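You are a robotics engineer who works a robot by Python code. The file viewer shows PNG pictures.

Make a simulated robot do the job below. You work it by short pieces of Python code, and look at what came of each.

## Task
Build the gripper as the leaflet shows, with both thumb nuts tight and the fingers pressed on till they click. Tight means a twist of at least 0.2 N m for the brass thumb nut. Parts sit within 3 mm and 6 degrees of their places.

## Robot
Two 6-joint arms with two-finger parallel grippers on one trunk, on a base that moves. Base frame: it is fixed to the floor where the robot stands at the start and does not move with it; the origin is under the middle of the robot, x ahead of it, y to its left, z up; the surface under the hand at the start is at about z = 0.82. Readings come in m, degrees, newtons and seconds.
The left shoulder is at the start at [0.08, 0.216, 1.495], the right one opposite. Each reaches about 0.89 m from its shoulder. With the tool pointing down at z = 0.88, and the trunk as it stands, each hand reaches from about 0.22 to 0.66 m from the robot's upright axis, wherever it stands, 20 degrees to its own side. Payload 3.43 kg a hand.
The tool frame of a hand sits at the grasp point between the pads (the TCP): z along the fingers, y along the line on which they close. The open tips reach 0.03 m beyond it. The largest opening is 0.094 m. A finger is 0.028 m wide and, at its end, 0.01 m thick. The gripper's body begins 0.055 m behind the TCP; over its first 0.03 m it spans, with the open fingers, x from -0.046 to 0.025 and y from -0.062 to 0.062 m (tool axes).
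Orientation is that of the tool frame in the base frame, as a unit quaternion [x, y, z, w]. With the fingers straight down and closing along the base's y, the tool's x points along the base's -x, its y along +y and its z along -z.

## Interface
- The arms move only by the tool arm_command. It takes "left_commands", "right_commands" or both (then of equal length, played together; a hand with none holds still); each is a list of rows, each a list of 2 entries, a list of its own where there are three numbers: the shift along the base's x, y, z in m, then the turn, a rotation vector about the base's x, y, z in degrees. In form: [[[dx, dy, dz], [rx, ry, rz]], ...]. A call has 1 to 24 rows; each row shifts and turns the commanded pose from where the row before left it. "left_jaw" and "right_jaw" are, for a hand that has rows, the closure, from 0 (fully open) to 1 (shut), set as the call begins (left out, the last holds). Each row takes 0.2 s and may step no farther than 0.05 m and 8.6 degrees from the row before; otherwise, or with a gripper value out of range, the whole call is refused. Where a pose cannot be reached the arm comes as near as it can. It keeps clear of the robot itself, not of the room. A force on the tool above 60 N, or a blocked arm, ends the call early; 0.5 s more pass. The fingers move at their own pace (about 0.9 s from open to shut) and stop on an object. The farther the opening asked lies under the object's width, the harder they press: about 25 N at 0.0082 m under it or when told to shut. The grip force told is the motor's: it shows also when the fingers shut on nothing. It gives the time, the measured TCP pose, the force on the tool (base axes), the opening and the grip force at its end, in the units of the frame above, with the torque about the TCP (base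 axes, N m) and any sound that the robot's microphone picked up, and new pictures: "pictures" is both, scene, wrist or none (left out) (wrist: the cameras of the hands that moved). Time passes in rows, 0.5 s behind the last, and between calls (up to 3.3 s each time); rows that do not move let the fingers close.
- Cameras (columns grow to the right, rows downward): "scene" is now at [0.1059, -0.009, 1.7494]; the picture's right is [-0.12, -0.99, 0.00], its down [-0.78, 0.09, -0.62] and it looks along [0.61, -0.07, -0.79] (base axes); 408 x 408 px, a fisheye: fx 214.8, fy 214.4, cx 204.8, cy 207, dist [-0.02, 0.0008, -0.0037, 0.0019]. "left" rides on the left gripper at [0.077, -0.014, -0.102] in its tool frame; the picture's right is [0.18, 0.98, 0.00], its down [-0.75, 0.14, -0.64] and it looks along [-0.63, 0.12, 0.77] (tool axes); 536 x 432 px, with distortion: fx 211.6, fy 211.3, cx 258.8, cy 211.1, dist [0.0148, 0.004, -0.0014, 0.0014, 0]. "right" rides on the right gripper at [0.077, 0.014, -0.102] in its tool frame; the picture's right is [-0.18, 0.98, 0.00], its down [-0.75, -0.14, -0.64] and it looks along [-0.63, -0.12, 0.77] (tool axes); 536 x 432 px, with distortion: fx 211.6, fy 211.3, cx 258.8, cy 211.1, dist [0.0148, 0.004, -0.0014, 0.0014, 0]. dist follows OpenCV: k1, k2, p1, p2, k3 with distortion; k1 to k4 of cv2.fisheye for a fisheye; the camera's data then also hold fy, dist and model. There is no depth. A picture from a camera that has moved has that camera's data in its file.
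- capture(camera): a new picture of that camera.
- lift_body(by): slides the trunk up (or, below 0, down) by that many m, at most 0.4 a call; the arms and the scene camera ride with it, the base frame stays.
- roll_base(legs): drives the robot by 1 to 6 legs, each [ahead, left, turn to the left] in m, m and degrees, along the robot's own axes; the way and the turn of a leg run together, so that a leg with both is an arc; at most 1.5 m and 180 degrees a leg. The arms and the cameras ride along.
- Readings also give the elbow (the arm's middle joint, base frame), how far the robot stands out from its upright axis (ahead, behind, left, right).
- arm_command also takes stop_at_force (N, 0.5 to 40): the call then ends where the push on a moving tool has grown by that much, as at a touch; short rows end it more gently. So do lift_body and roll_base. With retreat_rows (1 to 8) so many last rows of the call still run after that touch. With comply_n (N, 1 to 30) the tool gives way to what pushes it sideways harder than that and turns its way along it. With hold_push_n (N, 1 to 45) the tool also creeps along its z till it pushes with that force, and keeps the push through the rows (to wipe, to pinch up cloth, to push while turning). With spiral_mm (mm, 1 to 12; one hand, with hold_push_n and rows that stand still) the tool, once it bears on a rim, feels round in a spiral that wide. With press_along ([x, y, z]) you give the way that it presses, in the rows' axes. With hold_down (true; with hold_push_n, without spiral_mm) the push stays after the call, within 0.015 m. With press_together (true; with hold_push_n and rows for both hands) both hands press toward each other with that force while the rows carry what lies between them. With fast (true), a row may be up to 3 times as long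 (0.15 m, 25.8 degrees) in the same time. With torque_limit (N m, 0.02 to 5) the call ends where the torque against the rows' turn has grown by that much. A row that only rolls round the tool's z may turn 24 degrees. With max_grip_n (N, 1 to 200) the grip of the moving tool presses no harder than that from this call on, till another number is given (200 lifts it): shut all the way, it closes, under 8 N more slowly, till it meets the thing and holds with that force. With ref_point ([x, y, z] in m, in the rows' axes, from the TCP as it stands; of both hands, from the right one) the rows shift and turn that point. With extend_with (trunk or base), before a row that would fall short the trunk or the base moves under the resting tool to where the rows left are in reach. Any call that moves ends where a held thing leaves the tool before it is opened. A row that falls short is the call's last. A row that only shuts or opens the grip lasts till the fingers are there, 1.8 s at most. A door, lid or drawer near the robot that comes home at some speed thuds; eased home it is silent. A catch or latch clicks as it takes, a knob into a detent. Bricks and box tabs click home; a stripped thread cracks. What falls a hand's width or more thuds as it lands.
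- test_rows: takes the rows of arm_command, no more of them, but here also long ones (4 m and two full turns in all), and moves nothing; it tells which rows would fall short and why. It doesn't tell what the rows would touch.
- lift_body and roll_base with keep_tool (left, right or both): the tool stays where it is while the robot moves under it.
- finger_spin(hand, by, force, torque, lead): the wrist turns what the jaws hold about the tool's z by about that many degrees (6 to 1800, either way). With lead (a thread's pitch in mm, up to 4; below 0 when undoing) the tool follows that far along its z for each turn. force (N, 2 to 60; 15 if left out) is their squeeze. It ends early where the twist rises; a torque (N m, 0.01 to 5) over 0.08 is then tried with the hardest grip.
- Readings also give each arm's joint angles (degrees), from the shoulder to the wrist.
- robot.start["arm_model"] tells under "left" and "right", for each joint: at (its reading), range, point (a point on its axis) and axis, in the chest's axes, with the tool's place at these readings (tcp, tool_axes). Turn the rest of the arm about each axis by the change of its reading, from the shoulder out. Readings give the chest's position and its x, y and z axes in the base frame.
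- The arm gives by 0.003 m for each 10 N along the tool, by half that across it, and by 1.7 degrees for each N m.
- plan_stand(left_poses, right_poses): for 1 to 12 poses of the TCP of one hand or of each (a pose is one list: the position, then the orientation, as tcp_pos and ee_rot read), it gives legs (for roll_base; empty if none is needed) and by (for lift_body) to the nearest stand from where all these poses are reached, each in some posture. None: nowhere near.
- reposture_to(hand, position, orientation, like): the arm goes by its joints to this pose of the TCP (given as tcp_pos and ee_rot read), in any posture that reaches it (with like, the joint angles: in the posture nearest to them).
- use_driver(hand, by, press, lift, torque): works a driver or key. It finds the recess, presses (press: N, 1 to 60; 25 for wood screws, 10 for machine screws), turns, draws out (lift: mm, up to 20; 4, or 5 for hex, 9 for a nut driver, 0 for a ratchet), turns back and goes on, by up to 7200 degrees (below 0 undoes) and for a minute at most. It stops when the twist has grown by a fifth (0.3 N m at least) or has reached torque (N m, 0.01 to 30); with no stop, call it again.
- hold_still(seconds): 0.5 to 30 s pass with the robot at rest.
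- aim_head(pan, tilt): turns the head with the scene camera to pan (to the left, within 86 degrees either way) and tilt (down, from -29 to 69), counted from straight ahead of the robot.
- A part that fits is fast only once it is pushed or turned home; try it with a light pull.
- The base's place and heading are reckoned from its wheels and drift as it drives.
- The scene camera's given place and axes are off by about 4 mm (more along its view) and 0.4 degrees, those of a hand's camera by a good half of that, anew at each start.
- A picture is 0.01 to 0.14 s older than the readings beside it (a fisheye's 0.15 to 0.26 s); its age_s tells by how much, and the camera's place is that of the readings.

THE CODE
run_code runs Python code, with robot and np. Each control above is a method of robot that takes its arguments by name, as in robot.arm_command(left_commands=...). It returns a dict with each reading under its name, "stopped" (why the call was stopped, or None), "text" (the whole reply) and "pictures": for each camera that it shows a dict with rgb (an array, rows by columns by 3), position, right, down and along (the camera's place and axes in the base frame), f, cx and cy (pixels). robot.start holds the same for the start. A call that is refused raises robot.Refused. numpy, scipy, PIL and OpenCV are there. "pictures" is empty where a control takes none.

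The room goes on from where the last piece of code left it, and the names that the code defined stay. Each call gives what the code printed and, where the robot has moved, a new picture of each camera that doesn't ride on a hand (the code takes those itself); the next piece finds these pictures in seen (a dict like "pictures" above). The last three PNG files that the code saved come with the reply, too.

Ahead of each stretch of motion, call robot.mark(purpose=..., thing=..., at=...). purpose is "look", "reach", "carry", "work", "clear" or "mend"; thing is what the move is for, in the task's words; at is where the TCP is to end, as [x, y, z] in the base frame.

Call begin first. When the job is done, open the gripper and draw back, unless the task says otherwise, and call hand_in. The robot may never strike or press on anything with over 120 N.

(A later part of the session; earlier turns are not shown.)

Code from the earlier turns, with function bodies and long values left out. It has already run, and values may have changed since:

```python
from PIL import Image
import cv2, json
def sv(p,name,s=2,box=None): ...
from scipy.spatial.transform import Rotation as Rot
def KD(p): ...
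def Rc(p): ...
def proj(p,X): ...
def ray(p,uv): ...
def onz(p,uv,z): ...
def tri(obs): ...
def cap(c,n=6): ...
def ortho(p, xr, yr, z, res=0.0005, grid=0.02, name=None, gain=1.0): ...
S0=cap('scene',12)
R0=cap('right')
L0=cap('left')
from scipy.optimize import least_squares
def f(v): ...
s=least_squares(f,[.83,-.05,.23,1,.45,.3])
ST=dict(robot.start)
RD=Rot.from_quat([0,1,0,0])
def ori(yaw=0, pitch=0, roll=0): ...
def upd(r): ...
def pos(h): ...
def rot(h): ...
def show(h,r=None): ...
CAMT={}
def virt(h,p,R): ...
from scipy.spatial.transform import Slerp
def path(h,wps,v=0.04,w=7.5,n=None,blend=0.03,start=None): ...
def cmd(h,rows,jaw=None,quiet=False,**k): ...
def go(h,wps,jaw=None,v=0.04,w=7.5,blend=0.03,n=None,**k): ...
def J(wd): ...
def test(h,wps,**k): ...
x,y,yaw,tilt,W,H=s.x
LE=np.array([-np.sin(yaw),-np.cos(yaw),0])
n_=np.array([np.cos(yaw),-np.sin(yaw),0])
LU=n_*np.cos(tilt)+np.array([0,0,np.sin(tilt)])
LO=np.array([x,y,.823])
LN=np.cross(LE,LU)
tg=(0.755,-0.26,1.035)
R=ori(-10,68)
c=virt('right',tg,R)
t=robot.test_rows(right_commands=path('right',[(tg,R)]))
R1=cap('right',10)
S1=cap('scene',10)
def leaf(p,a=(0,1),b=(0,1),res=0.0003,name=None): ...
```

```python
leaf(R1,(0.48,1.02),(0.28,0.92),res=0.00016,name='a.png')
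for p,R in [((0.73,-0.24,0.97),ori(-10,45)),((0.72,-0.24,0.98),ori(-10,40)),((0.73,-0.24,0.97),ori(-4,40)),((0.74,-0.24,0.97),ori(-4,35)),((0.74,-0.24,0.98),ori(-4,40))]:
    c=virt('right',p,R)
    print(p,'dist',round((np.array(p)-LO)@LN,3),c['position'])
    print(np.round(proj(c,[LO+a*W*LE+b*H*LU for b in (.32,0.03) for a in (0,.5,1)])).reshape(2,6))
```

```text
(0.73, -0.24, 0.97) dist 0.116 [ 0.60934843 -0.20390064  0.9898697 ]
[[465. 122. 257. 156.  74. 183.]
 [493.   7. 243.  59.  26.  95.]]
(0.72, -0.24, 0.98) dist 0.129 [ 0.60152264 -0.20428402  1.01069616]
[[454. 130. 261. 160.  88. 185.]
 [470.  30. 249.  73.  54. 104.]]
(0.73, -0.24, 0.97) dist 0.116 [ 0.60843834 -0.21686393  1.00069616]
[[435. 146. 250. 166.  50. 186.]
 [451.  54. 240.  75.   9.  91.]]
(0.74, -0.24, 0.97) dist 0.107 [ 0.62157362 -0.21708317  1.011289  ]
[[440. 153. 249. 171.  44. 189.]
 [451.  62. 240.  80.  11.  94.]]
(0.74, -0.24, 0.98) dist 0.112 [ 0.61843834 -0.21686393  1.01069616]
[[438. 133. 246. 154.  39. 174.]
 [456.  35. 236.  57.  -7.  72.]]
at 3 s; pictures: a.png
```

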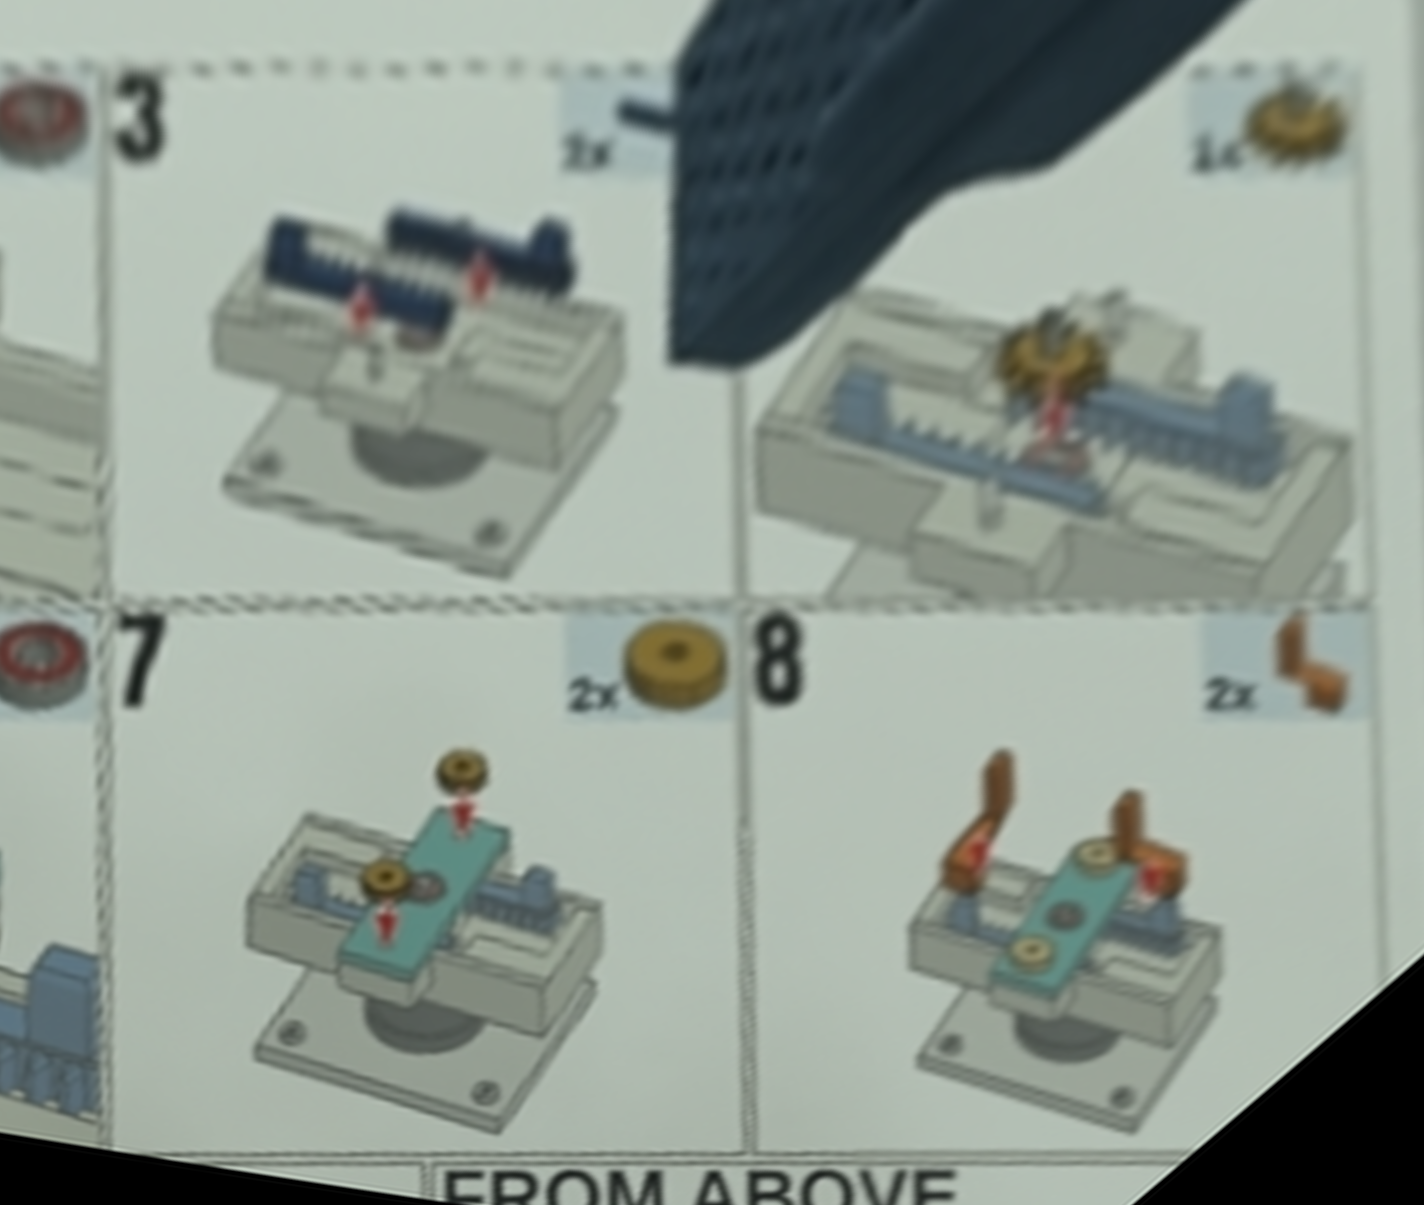

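```python
tg=(0.74,-0.25,0.985); R=ori(-8,41)
c=virt('right',tg,R); print(np.round(proj(c,[LO+a*W*LE+b*H*LU for b in (.32,0.03) for a in (0,.5,1)])).reshape(2,6))
robot.mark(purpose='look',thing='leaflet',at=list(tg))
go('right',[(tg,R)])
R2=cap('right',12)
leaf(R2,(-.03,1.03),(-0.05,0.66),name='a.png')
leaf(R2,(0.62,1.0),(0.0,0.34),res=0.00012,name='b.png')
leaf(R2,(0.0,0.62),(0.0,0.34),res=0.00017,name='c.png')
```

```text
[[467. 115. 260. 145.  65. 170.]
 [491.   2. 248.  45.  21.  75.]]
right t 4.1 p [ 0.7372 -0.2497  0.9851] ypr [ -7.44 -41.34  -0.75] F [-0.6, -0.1, -0.1] T [0.0, 0.02, -0.01] open 0.0938 grip 0.1 q [1.6, 29.2, 0.0, 57.2, -6.2, -45.3, 8.7] stopped None
   extra {"right joints allow a turn about the tool's z of": [160.0, -180.0]}
at 4 s; pictures: scene, a.png, b.png, c.png
```

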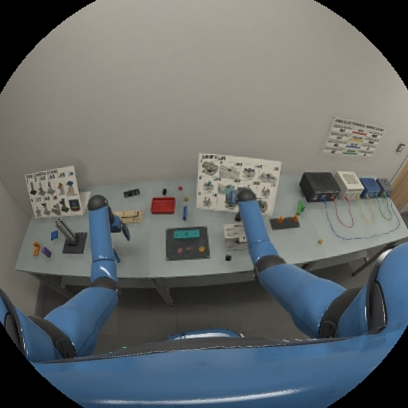

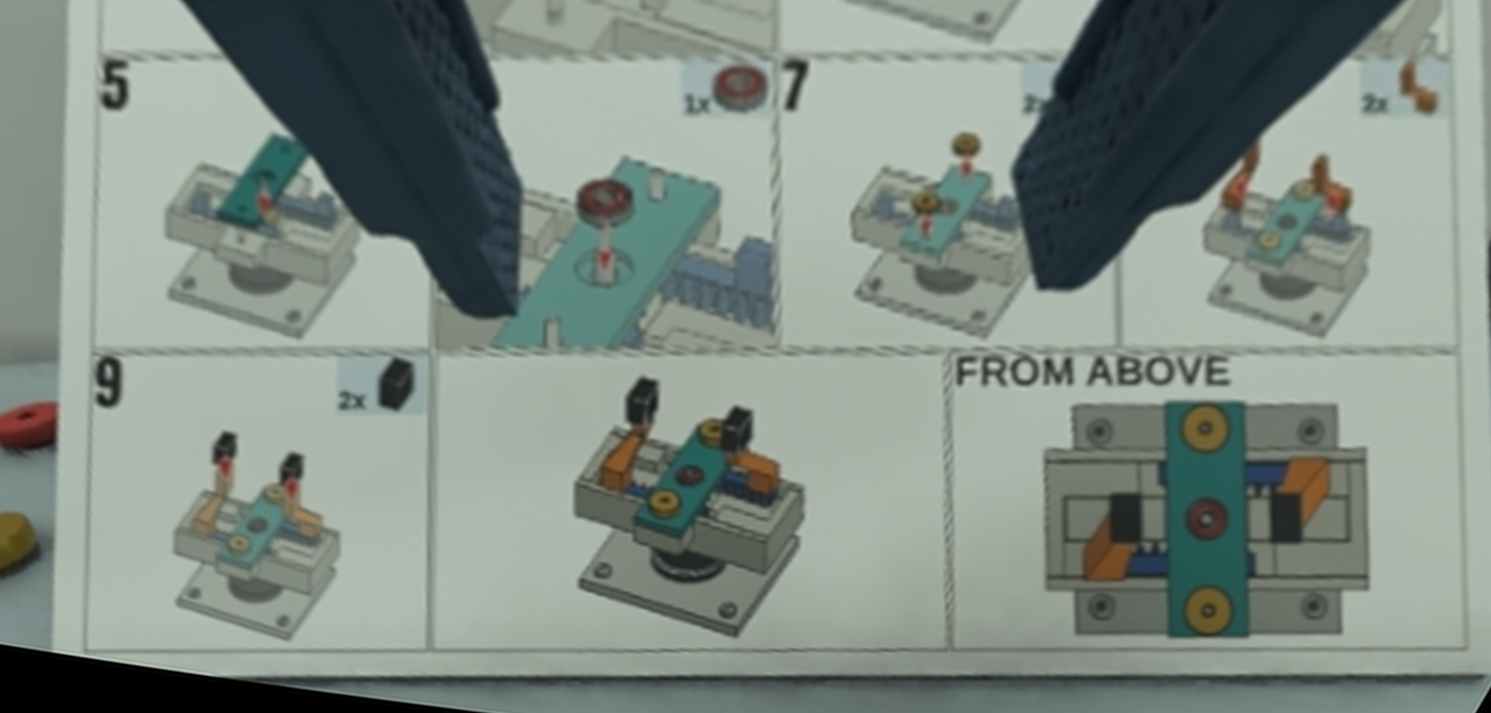

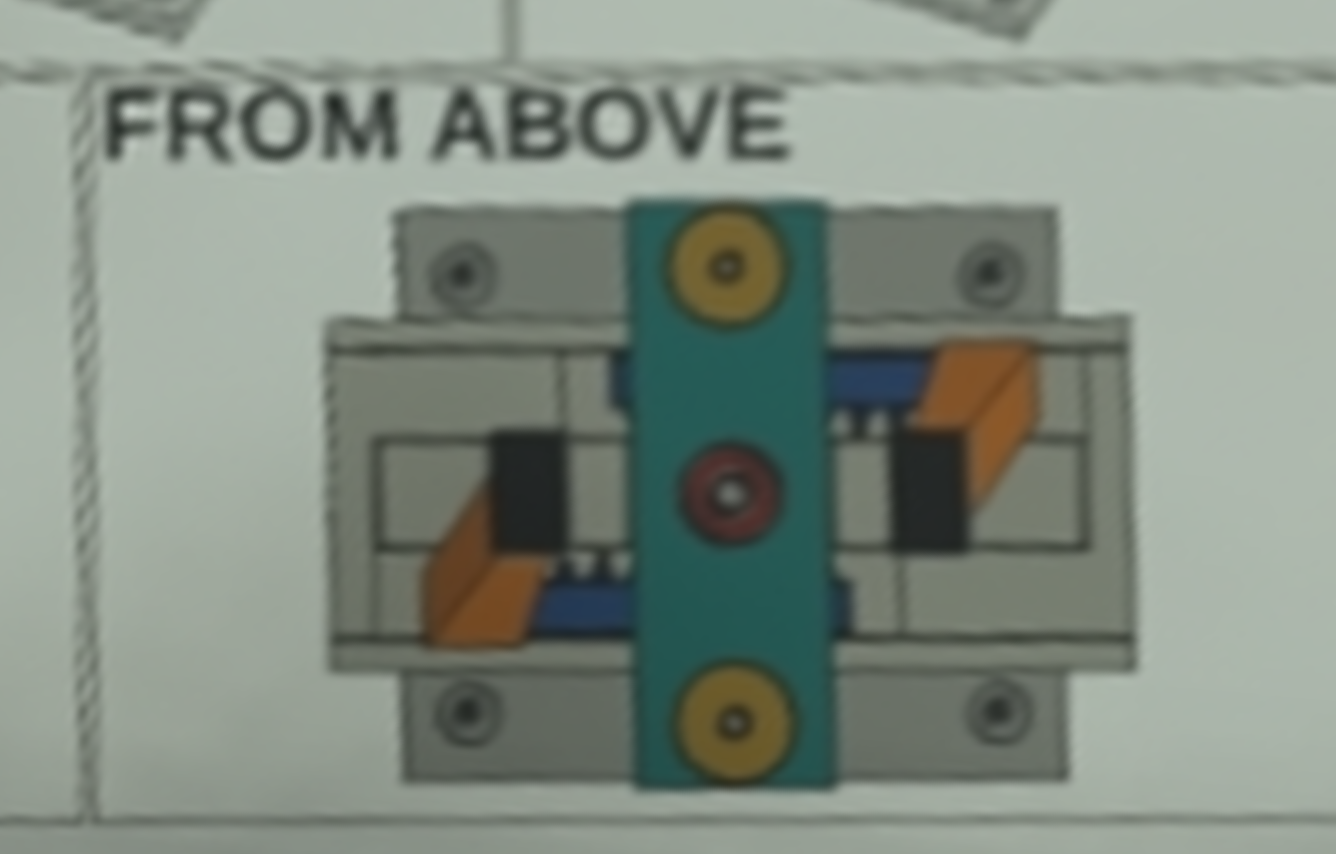

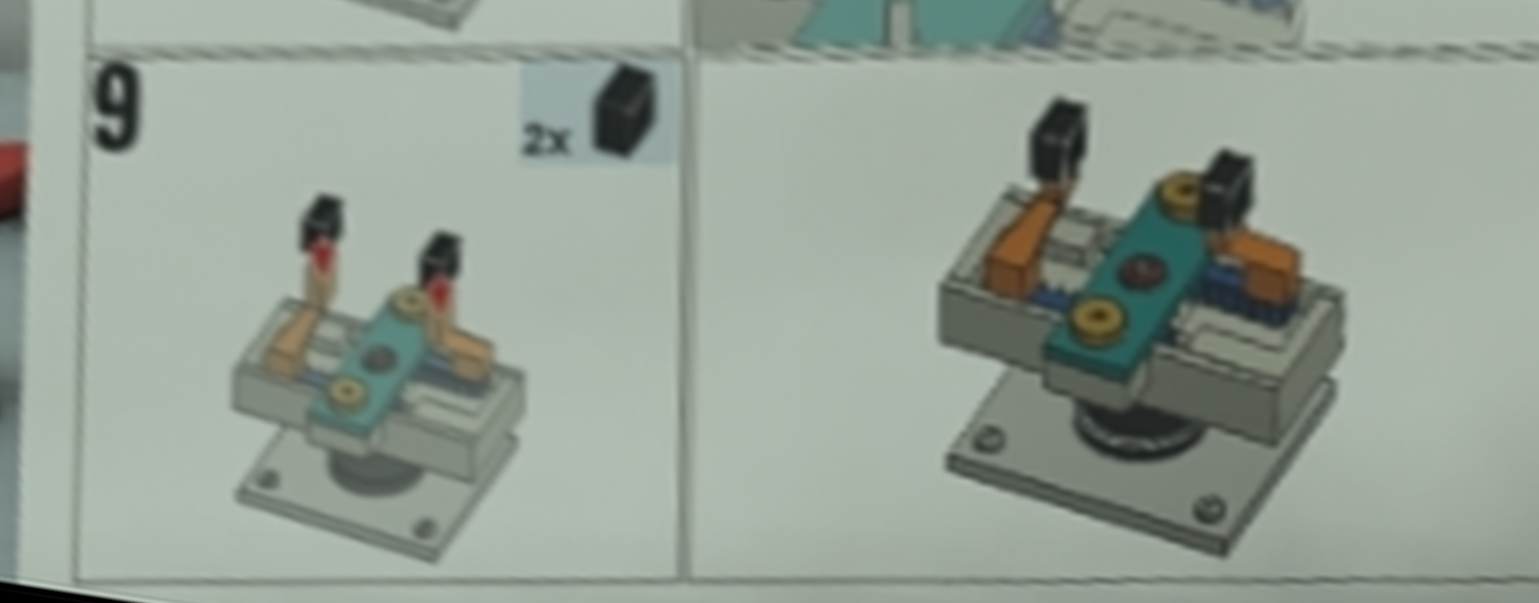

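```python
print('edge',onz(S0,[(130,277),(180,277),(250,270),(340,255)],0.82))
print('edge L',onz(L0,[(1020/2.5,0),(1339/2.5,94/2.5)],0.82))
print('leg foot',onz(S0,[(171,306),(73,298),(305,270)],0.0))
for z in (0.2,0.3,0.4): print('base front',z,onz(S0,[(200,329),(168,339),(243,336)],z))
AM=robot.start['arm_model']
def fk(h,q):
    m=AM[h]; R=np.eye(3); t=np.zeros(3); pts=[]
    for i in range(7):
        a=np.array(m['axis'][i]); p=np.array(m['point'][i]); pts.append(R@p+t)
        if np.linalg.norm(a)<.5: continue
        Ri=Rot.from_rotvec(a/np.linalg.norm(a)*np.radians(q[i]-m['at'][i])).as_matrix()
        t=t+R@(p-Ri@p); R=R@Ri
    return R@np.array(m['tcp'])+t, R@np.array(m['tool_axes']).T, np.array(pts)
def ik(h,p,R,chest,q0=None):
    m=AM[h]; idx=[0,1,3,4,5,6]; q=np.array(m['at'] if q0 is None else q0,float)
    lo=np.array(m['range'])[idx,0]; hi=np.array(m['range'])[idx,1]
    def f(v):
        q[idx]=v; P_,R_,_=fk(h,q)
        return np.r_[(P_+chest-np.array(p))*1000,np.degrees((Rot.from_matrix(R_)*R.inv()).as_rotvec())*3]
    s_=least_squares(f,np.clip(q[idx],lo+.1,hi-.1),bounds=(lo,hi)); q[idx]=s_.x
    return np.round(q,0),round(float(np.linalg.norm(s_.fun)),1),np.round(fk(h,q)[2][3]+chest,3)
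for bx,by in [(0.17,-0.12),(0.23,-0.12)]:
    print('stand',bx,by)
    for h,nm,p,zc in [('right','housing',(0.6,-0.25,0.92),1.495),('right','housing hi',(0.6,-0.25,1.03),1.495),('right','near stud',(0.55,-0.25,0.99),1.495),('right','brg',(0.565,0.04,0.865),1.495),('right','cover',(0.655,0.01,0.865),1.495),('right','nut',(0.52,-0.69,0.852),1.495),('right','fing',(0.67,-0.58,0.88),1.495),
        ('left','housing',(0.62,-0.28,0.92),1.495),('left','housing hi',(0.6,-0.25,1.06),1.495),('left','rack1',(0.79,0.015,0.855),1.495),('left','rack2',(0.58,0.385,0.855),1.495),('left','nut',(0.9,0.004,0.852),1.25),('left','pad',(0.97,0.13,0.86),1.2)]:
        print('  ',h,nm,*ik(h,p,ori(0),np.array([bx,by,zc])))
S2=cap('scene',10); sv(S2,'a.png',4,(50,230,350,360))
sv(R0,'b.png',8,(390,0,536,150))
sv(L0,'c.png',5,(0,0,200,270))
```

```text
edge [[ 0.45658684  0.30193563  0.82      ]
 [ 0.44181832  0.06406054  0.82      ]
 [ 0.43474767 -0.2597333   0.82      ]
 [ 0.41260896 -0.78586198  0.82      ]]
edge L [[0.45867513 0.42835238 0.82      ]
 [0.46354702 0.56840658 0.82      ]]
leg foot [[ 4.85598076e-01  2.21642117e-01  0.00000000e+00]
 [ 5.54125287e-01  1.15750203e+00  2.22044605e-16]
 [ 6.22473333e-01 -1.00313311e+00  0.00000000e+00]]
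base front 0.2 [[ 0.25193702  0.00685614  0.2       ]
 [ 0.19492627  0.23512199  0.2       ]
 [ 0.15524012 -0.2805499   0.2       ]]
base front 0.3 [[ 0.24251163  0.00583277  0.3       ]
 [ 0.18918042  0.21936608  0.3       ]
 [ 0.15205565 -0.26302377  0.3       ]]
base front 0.4 [[ 0.23308623  0.0048094   0.4       ]
 [ 0.18343456  0.20361018  0.4       ]
 [ 0.14887119 -0.24549763  0.4       ]]
stand 0.17 -0.12
   right housing [-14.   1.   0.  95.   0. -95.  14.] 0.0 [ 0.289 -0.326  1.133]
   right housing hi [ -14.    3.    0.  112.    0. -115.   14.] 0.0 [ 0.305 -0.322  1.135]
   right near stud [ -16.   -6.    0.  114.    0. -108.   16.] 0.0 [ 0.249 -0.336  1.131]
   right brg [-50.  26.   0.  49.   0. -75.  50.] 0.0 [ 0.373 -0.188  1.186]
   right cover [-40.  41.   0.  22.   0. -63.  40.] 0.0 [ 0.452 -0.163  1.246]
   right nut [ 53.  17.   0.  60.  -0. -78. -53.] 0.0 [ 0.336 -0.449  1.16 ]
   right fing [ 30.  24.   0.  56.  -0. -80. -30.] 0.0 [ 0.406 -0.426  1.179]
   left housing [-45.  31.   0.  52.   0. -83.  45.] 0.0 [ 0.402 -0.059  1.203]
   left housing hi [ -45.   24.    0.   87.    0. -112.   45.] 0.0 [ 0.381 -0.033  1.181]
   left rack1 [ -8.  45.   0.  12.   0. -55.   8.] 10.7 [0.53  0.054 1.266]
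   left rack2 [ 41.  16.   0.  63.  -0. -79. -41.] 0.0 [0.351 0.184 1.157]
   left nut [ -8.  68.   0.  12.   0. -80.   8.] 0.4 [0.596 0.047 1.147]
   left pad [  3.  73.   0.  12.   0. -77.  -3.] 32.7 [0.607 0.113 1.129]
stand 0.23 -0.12
   right housing [-16.  -9.   0. 104.   0. -96.  16.] 0.0 [ 0.293 -0.34   1.131]
   right housing hi [ -16.   -6.    0.  122.    0. -115.   16.] 1.7 [ 0.308 -0.336  1.131]
   right near stud [ -20.  -15.    0.  122.    0. -107.   20.] 0.0 [ 0.254 -0.355  1.136]
   right brg [-56.  18.   0.  62.   0. -80.  56.] 0.0 [ 0.393 -0.213  1.162]
   right cover [-45.  26.   0.  50.   0. -76.  45.] 0.0 [ 0.444 -0.201  1.184]
   right nut [ 59.  11.   0.  69.  -0. -80. -59.] 0.0 [ 0.363 -0.426  1.146]
   right fing [ 34.  14.   0.  71.  -0. -84. -34.] 0.0 [ 0.411 -0.405  1.152]
   left housing [-50.  22.   0.  66.   0. -88.  50.] 0.0 [ 0.419 -0.036  1.174]
   left housing hi [ -50.   18.    0.   97.    0. -115.   50.] 1.1 [ 0.405 -0.017  1.162]
   left rack1 [-10.  26.   0.  47.   0. -73.  10.] 0.0 [0.5   0.064 1.187]
   left rack2 [ 47.   8.   0.  74.  -0. -82. -47.] 0.0 [0.369 0.159 1.141]
   left nut [  -9.   44.    0.   59.    0. -104.    9.] 0.0 [0.587 0.053 1.017]
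   left pad [  3.  64.   0.  31.   0. -95.  -3.] 0.0 [0.651 0.113 1.074]
at 4 s; pictures: a.png, b.png, c.png
```

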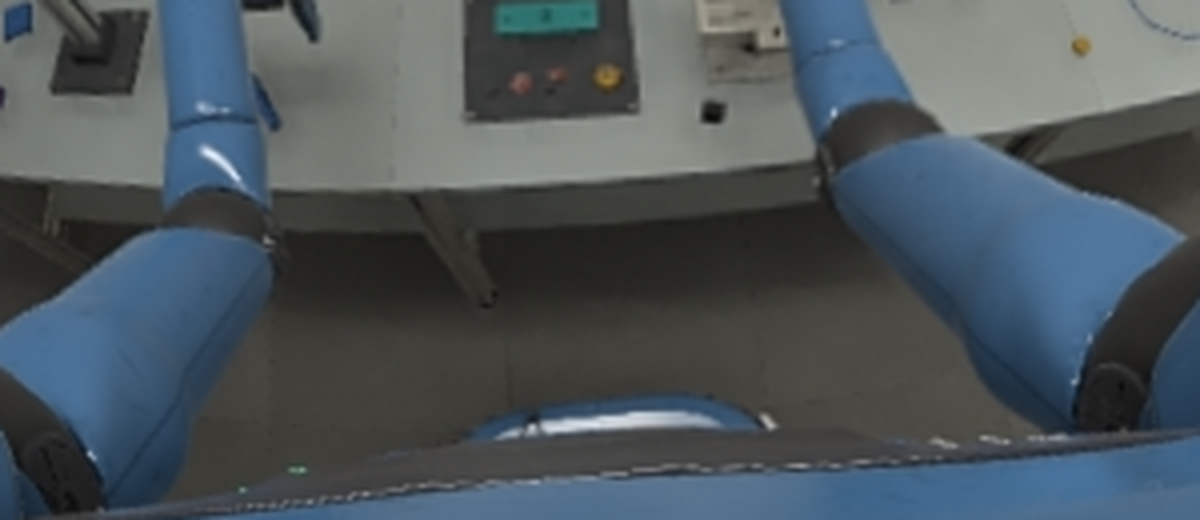

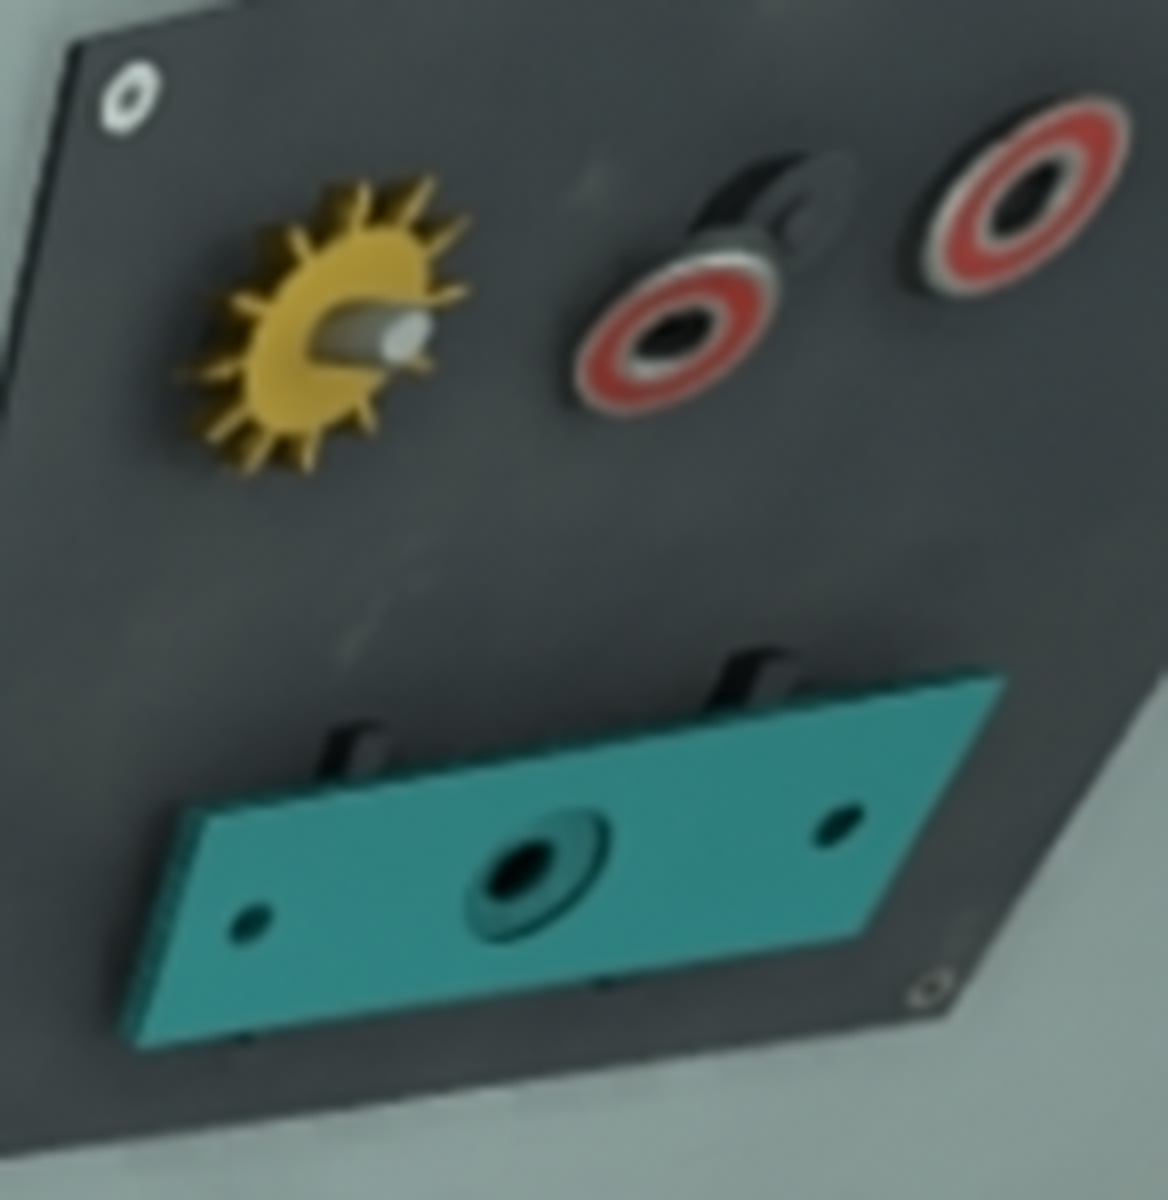

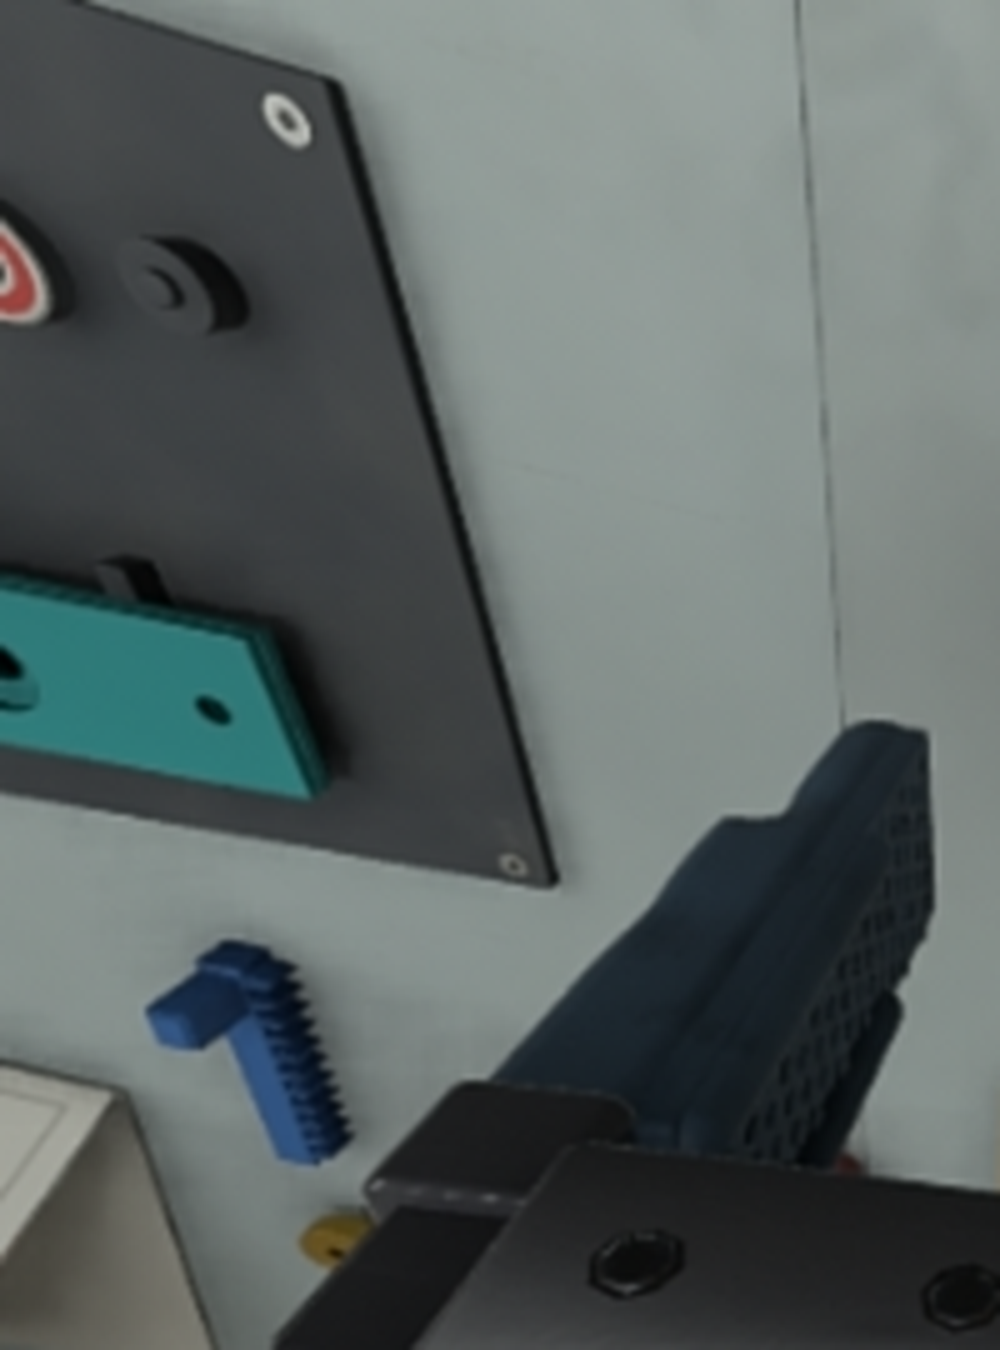

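```python
robot.mark(purpose='reach',thing='bearing',at=pos('right').tolist())
r=upd(robot.roll_base(legs=[[0.22,-0.12,0]],keep_tool='both'))
print(r['text'])
R3=cap('right'); L3=cap('left'); S3=cap('scene',10)
sv(S3,'a.png',4,(50,130,380,340)); sv(L3,'b.png',2); sv(R3,'c.png',2)
```

```text
clock: 9.6
left_tcp_pos: [0.5763, 0.3154, 1.0005]
left_ee_rot: [-0.001, 1.0, 0.0, 0.0]
left_force: [-1.1, 0.3, 0.4]
left_ft_torque: [0.03, 0.0, 0.01]
left_opening: 0.0939
left_finger_force: 0.1
left_joint angles: [37.6, 0.9, 0.0, 108.7, 0.0, -109.6, -37.6]
left_elbow: [0.3296, 0.1233, 1.1331]
right_tcp_pos: [0.7354, -0.2465, 0.9842]
right_ee_rot: [0.061, 0.933, -0.027, 0.353]
right_force: [1.0, -1.1, -0.3]
right_ft_torque: [0.01, -0.01, -0.03]
right_opening: 0.0938
right_finger_force: 0.0
right_joint angles: [-19.1, -5.4, 0.0, 103.6, -20.3, -61.7, 30.5]
right_elbow: [0.2989, -0.3327, 1.1322]
trunk travel left (down, up): [-0.826, 0.014]
robot x, y, heading: [0.2174, -0.1145, 0.1]
stands out: [0.555, 0.399, 0.494, 0.378]
chest position: [0.2162, -0.1165, 1.4949]
chest axes: [[1.0, 0.0013, 0.0001], [-0.0013, 1.0, 0.0], [-0.0001, 0.0, 1.0]]
head pan, tilt: [-6.8, 51.9]
at 10 s; pictures: scene, a.png, b.png, c.png
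```

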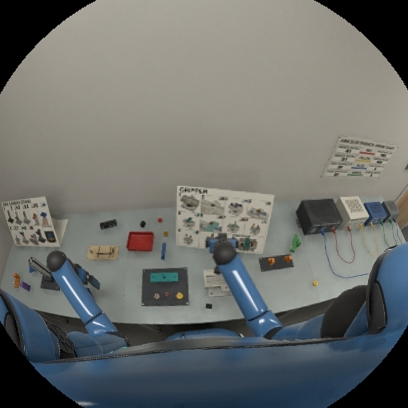

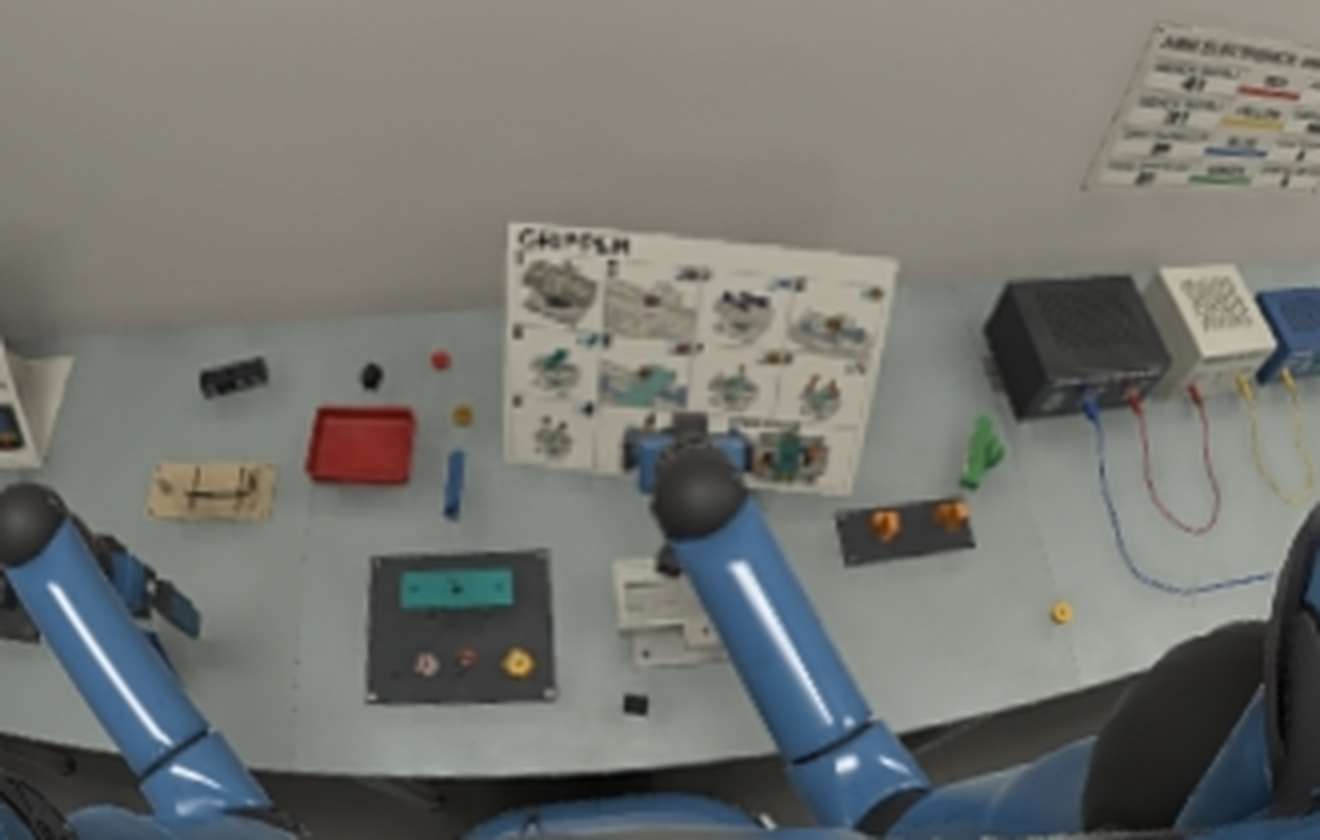

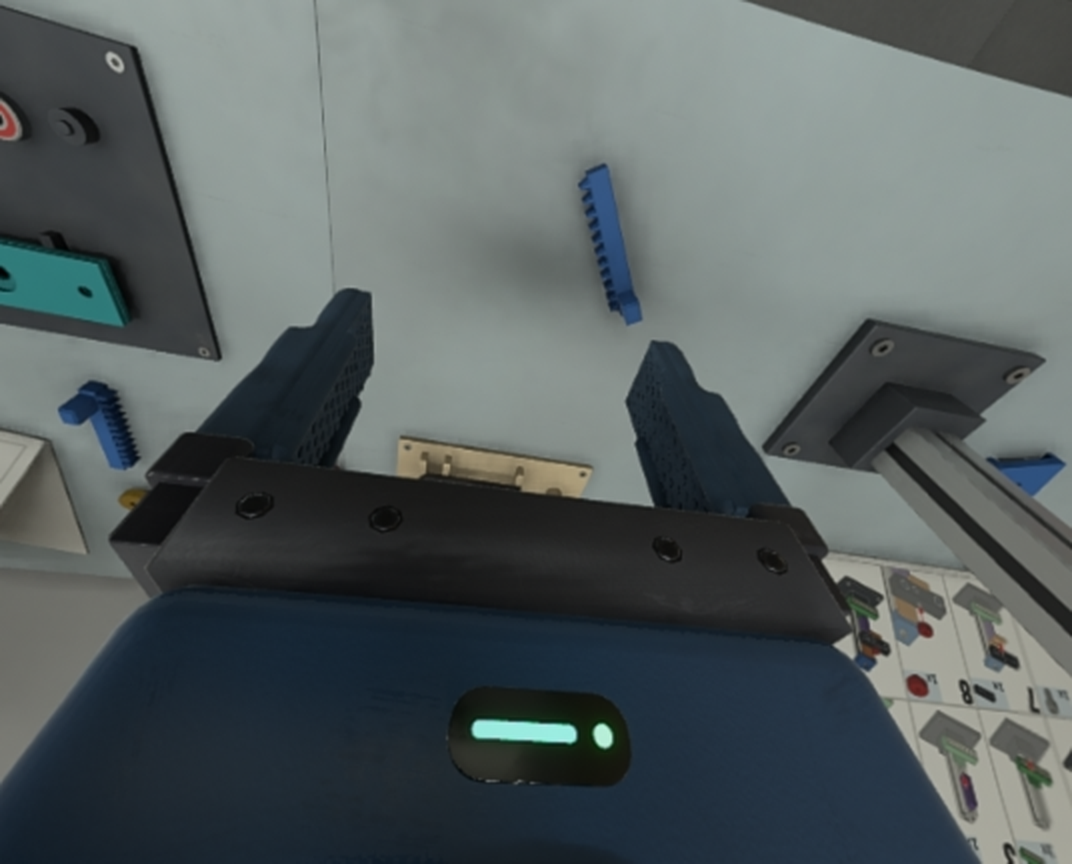

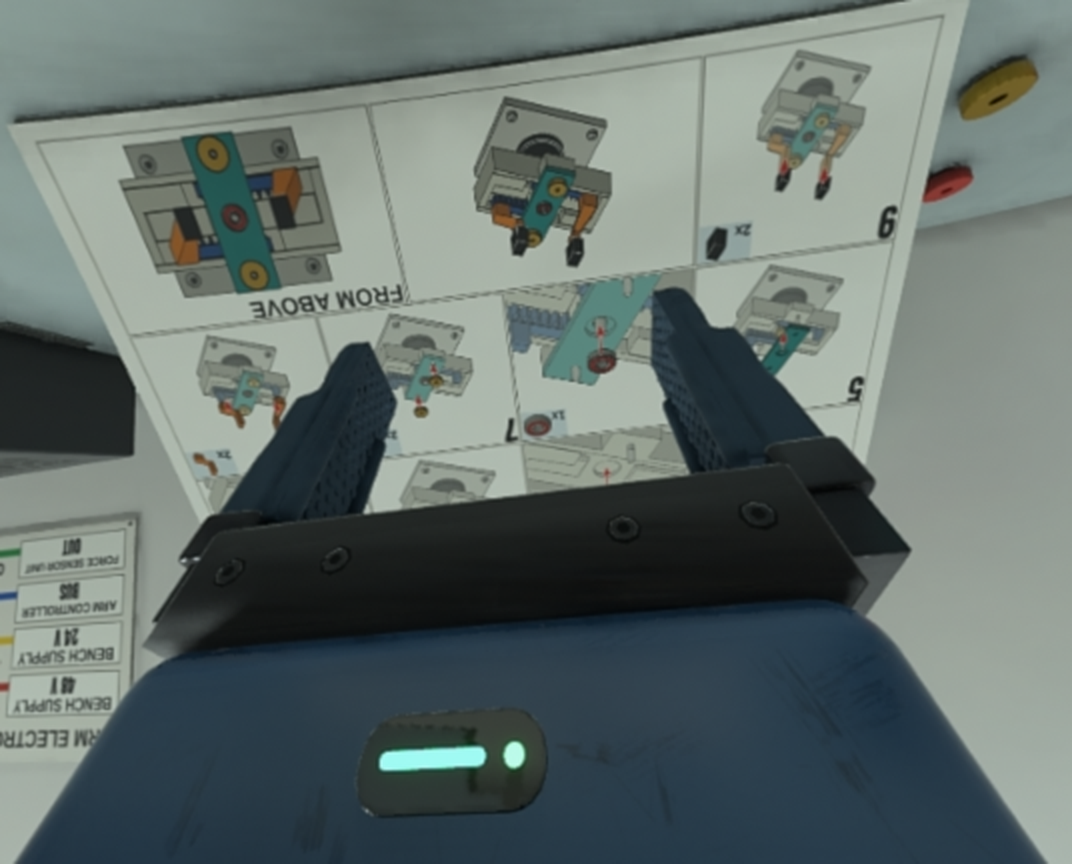

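```python
def hc(h,n=6):
    p=cap(h,n); p['tcp']=pos(h); p['quat']=np.array(ST[h+'_ee_rot']); p['h']=h; p['open']=ST[h+'_opening']; p['q']=ST[h+'_joint angles']; return p
robot.mark(purpose='reach',thing='bearing',at=[0.57,0.04,0.92])
go('right',[((0.605,-0.20,1.0),ori(45))])
R4=hc('right')
sv(R4,'a.png',3,(0,0,536,300))
ortho(R4,(0.52,0.69),(-0.36,-0.14),0.905,res=0.00018,grid=0.01,name='b.png')
print(R4['position'],virt('right',pos('right'),rot('right'))['position'])
print(Rc(R4)-Rc(virt('right',pos('right'),rot('right'))))
print(CAMT)
```

```text
right t 12.1 p [ 0.605  -0.2003  1.0012] ypr [44.92  0.    0.  ] F [0.1, 0.4, 0.0] T [0.01, 0.01, 0.01] open 0.0938 grip 0.0 q [-23.3, -1.9, 0.0, 112.1, 0.0, -110.2, -21.6] stopped None
   extra {"right joints allow a turn about the tool's z of": [190.0, -150.0]}
[ 0.5403 -0.2438  1.1018] [ 0.54201025 -0.24249966  1.1037    ]
[[-1.06447944e-03 -2.39746002e-04 -8.45398850e-04]
 [-7.27057691e-04  1.90684577e-04  1.43250081e-03]
 [ 1.08592688e-03  1.08767015e-04  9.22871507e-05]]
{'left': (array([ 0.076 , -0.0151, -0.1023]), array([[ 0.18338163, -0.75450651, -0.63015166],
       [ 0.98304091,  0.14160916,  0.11652212],
       [ 0.00131855, -0.64083288,  0.76767929]])), 'right': (array([ 0.0744,  0.0146, -0.1025]), array([[-1.85197764e-01, -7.54017531e-01, -6.30205800e-01],
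       [ 9.82701175e-01, -1.42383374e-01, -1.18428774e-01],
       [-4.33456601e-04, -6.41236725e-01,  7.67342997e-01]]))}
at 12 s; pictures: scene, a.png, b.png
```

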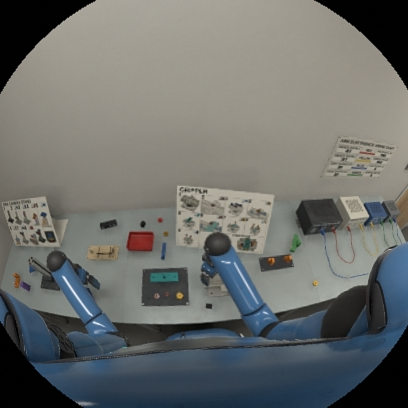

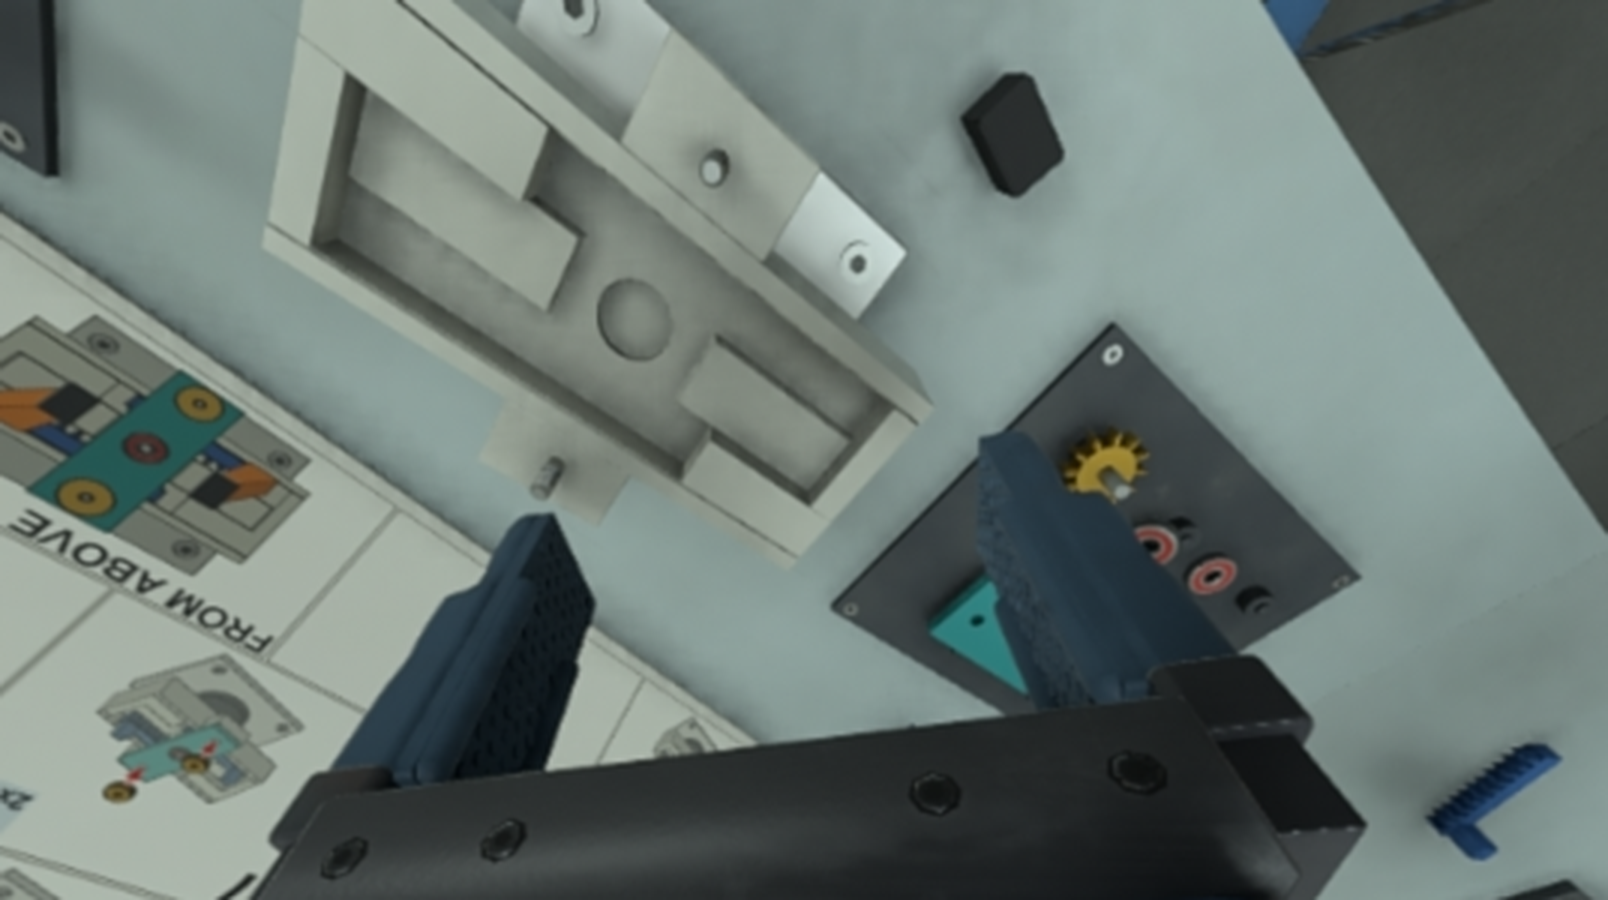

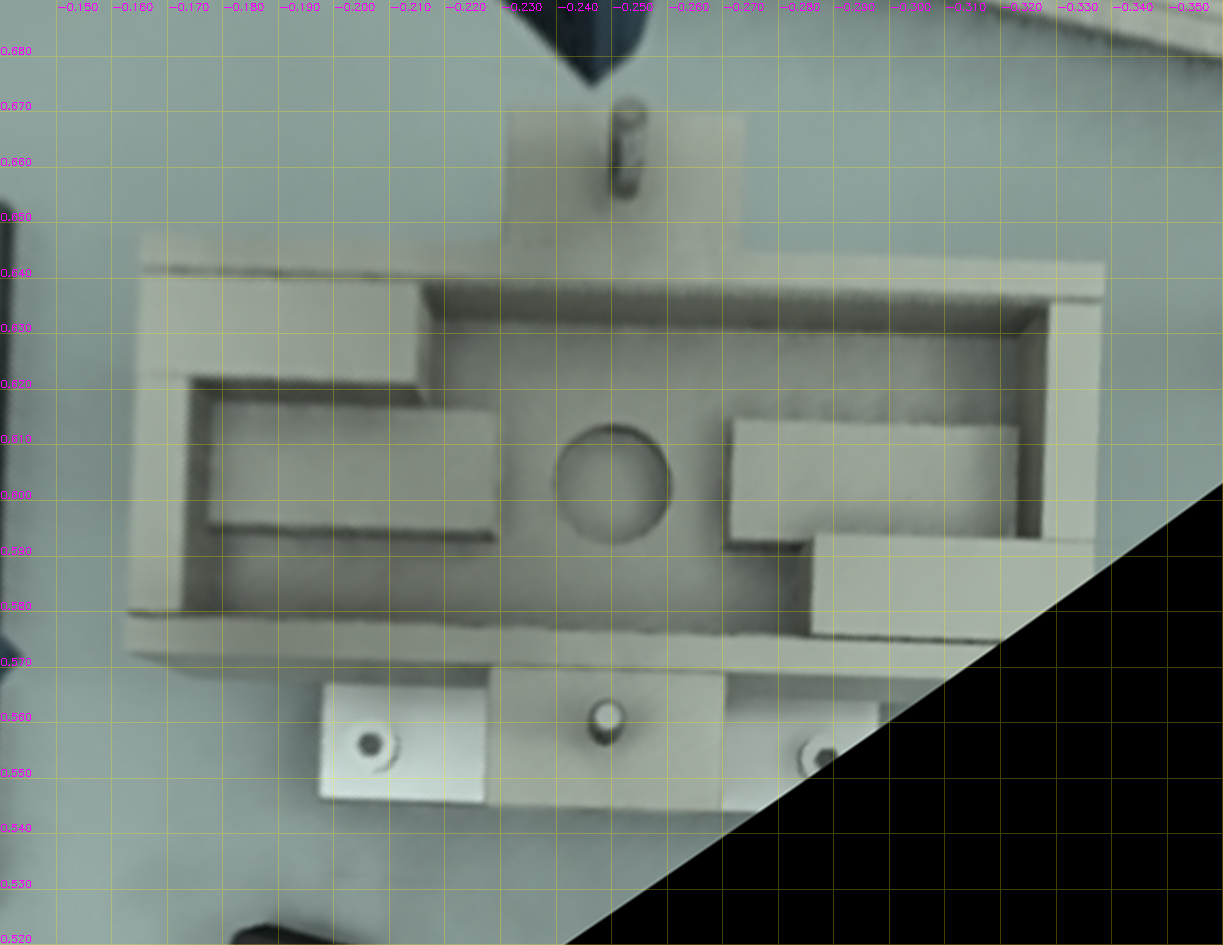

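```python
go('right',[((0.585,-0.08,0.99),ori(70)),((0.571,0.055,0.905),ori(88))],jaw=J(0.04))
R5=hc('right')
sv(R5,'a.png',3,(0,0,536,300))
ortho(R5,(0.52,0.66),(-0.06,0.13),0.831,res=0.00015,grid=0.01,name='b.png')
NOM={'right':np.array([0.077,0.014,-0.102]),'left':np.array([0.077,-0.014,-0.102])}
def est(p):
    h=p['h']; Rt=Rc(p)@CAMT[h][1].T
    a=p['position']-Rt@NOM[h]; f_=fk(h,p['q'])[0]+np.array([0.2168,-0.1155,1.495])
    print('tcp',p['tcp'],'from cam',np.round(a,4),'fk',np.round(f_,4),'chest',ST['chest position'],ST['robot x, y, heading'])
est(R4);est(R5)
```

```text
right t 14.4 p [0.5685 0.0574 0.904 ] ypr [88.22  0.16 -0.33] F [0.3, -0.2, -0.1] T [0.0, -0.01, -0.02] open 0.04 grip 0.1 q [-55.0, 20.3, 0.0, 66.0, -0.3, -86.3, -33.1] stopped None
   extra {"right joints allow a turn about the tool's z of": [200.0, -140.0]}
tcp [ 0.605  -0.2003  1.0012] from cam [ 0.6046 -0.1992  0.9998] fk [ 0.605  -0.1983  1.0018] chest [0.2165, -0.1163, 1.4949] [0.2174, -0.1145, 0.1]
tcp [0.5685 0.0574 0.904 ] from cam [0.5696 0.0558 0.9055] fk [0.5699 0.0573 0.9058] chest [0.2165, -0.1163, 1.4949] [0.2174, -0.1145, 0.1]
at 14 s; pictures: scene, a.png, b.png
```

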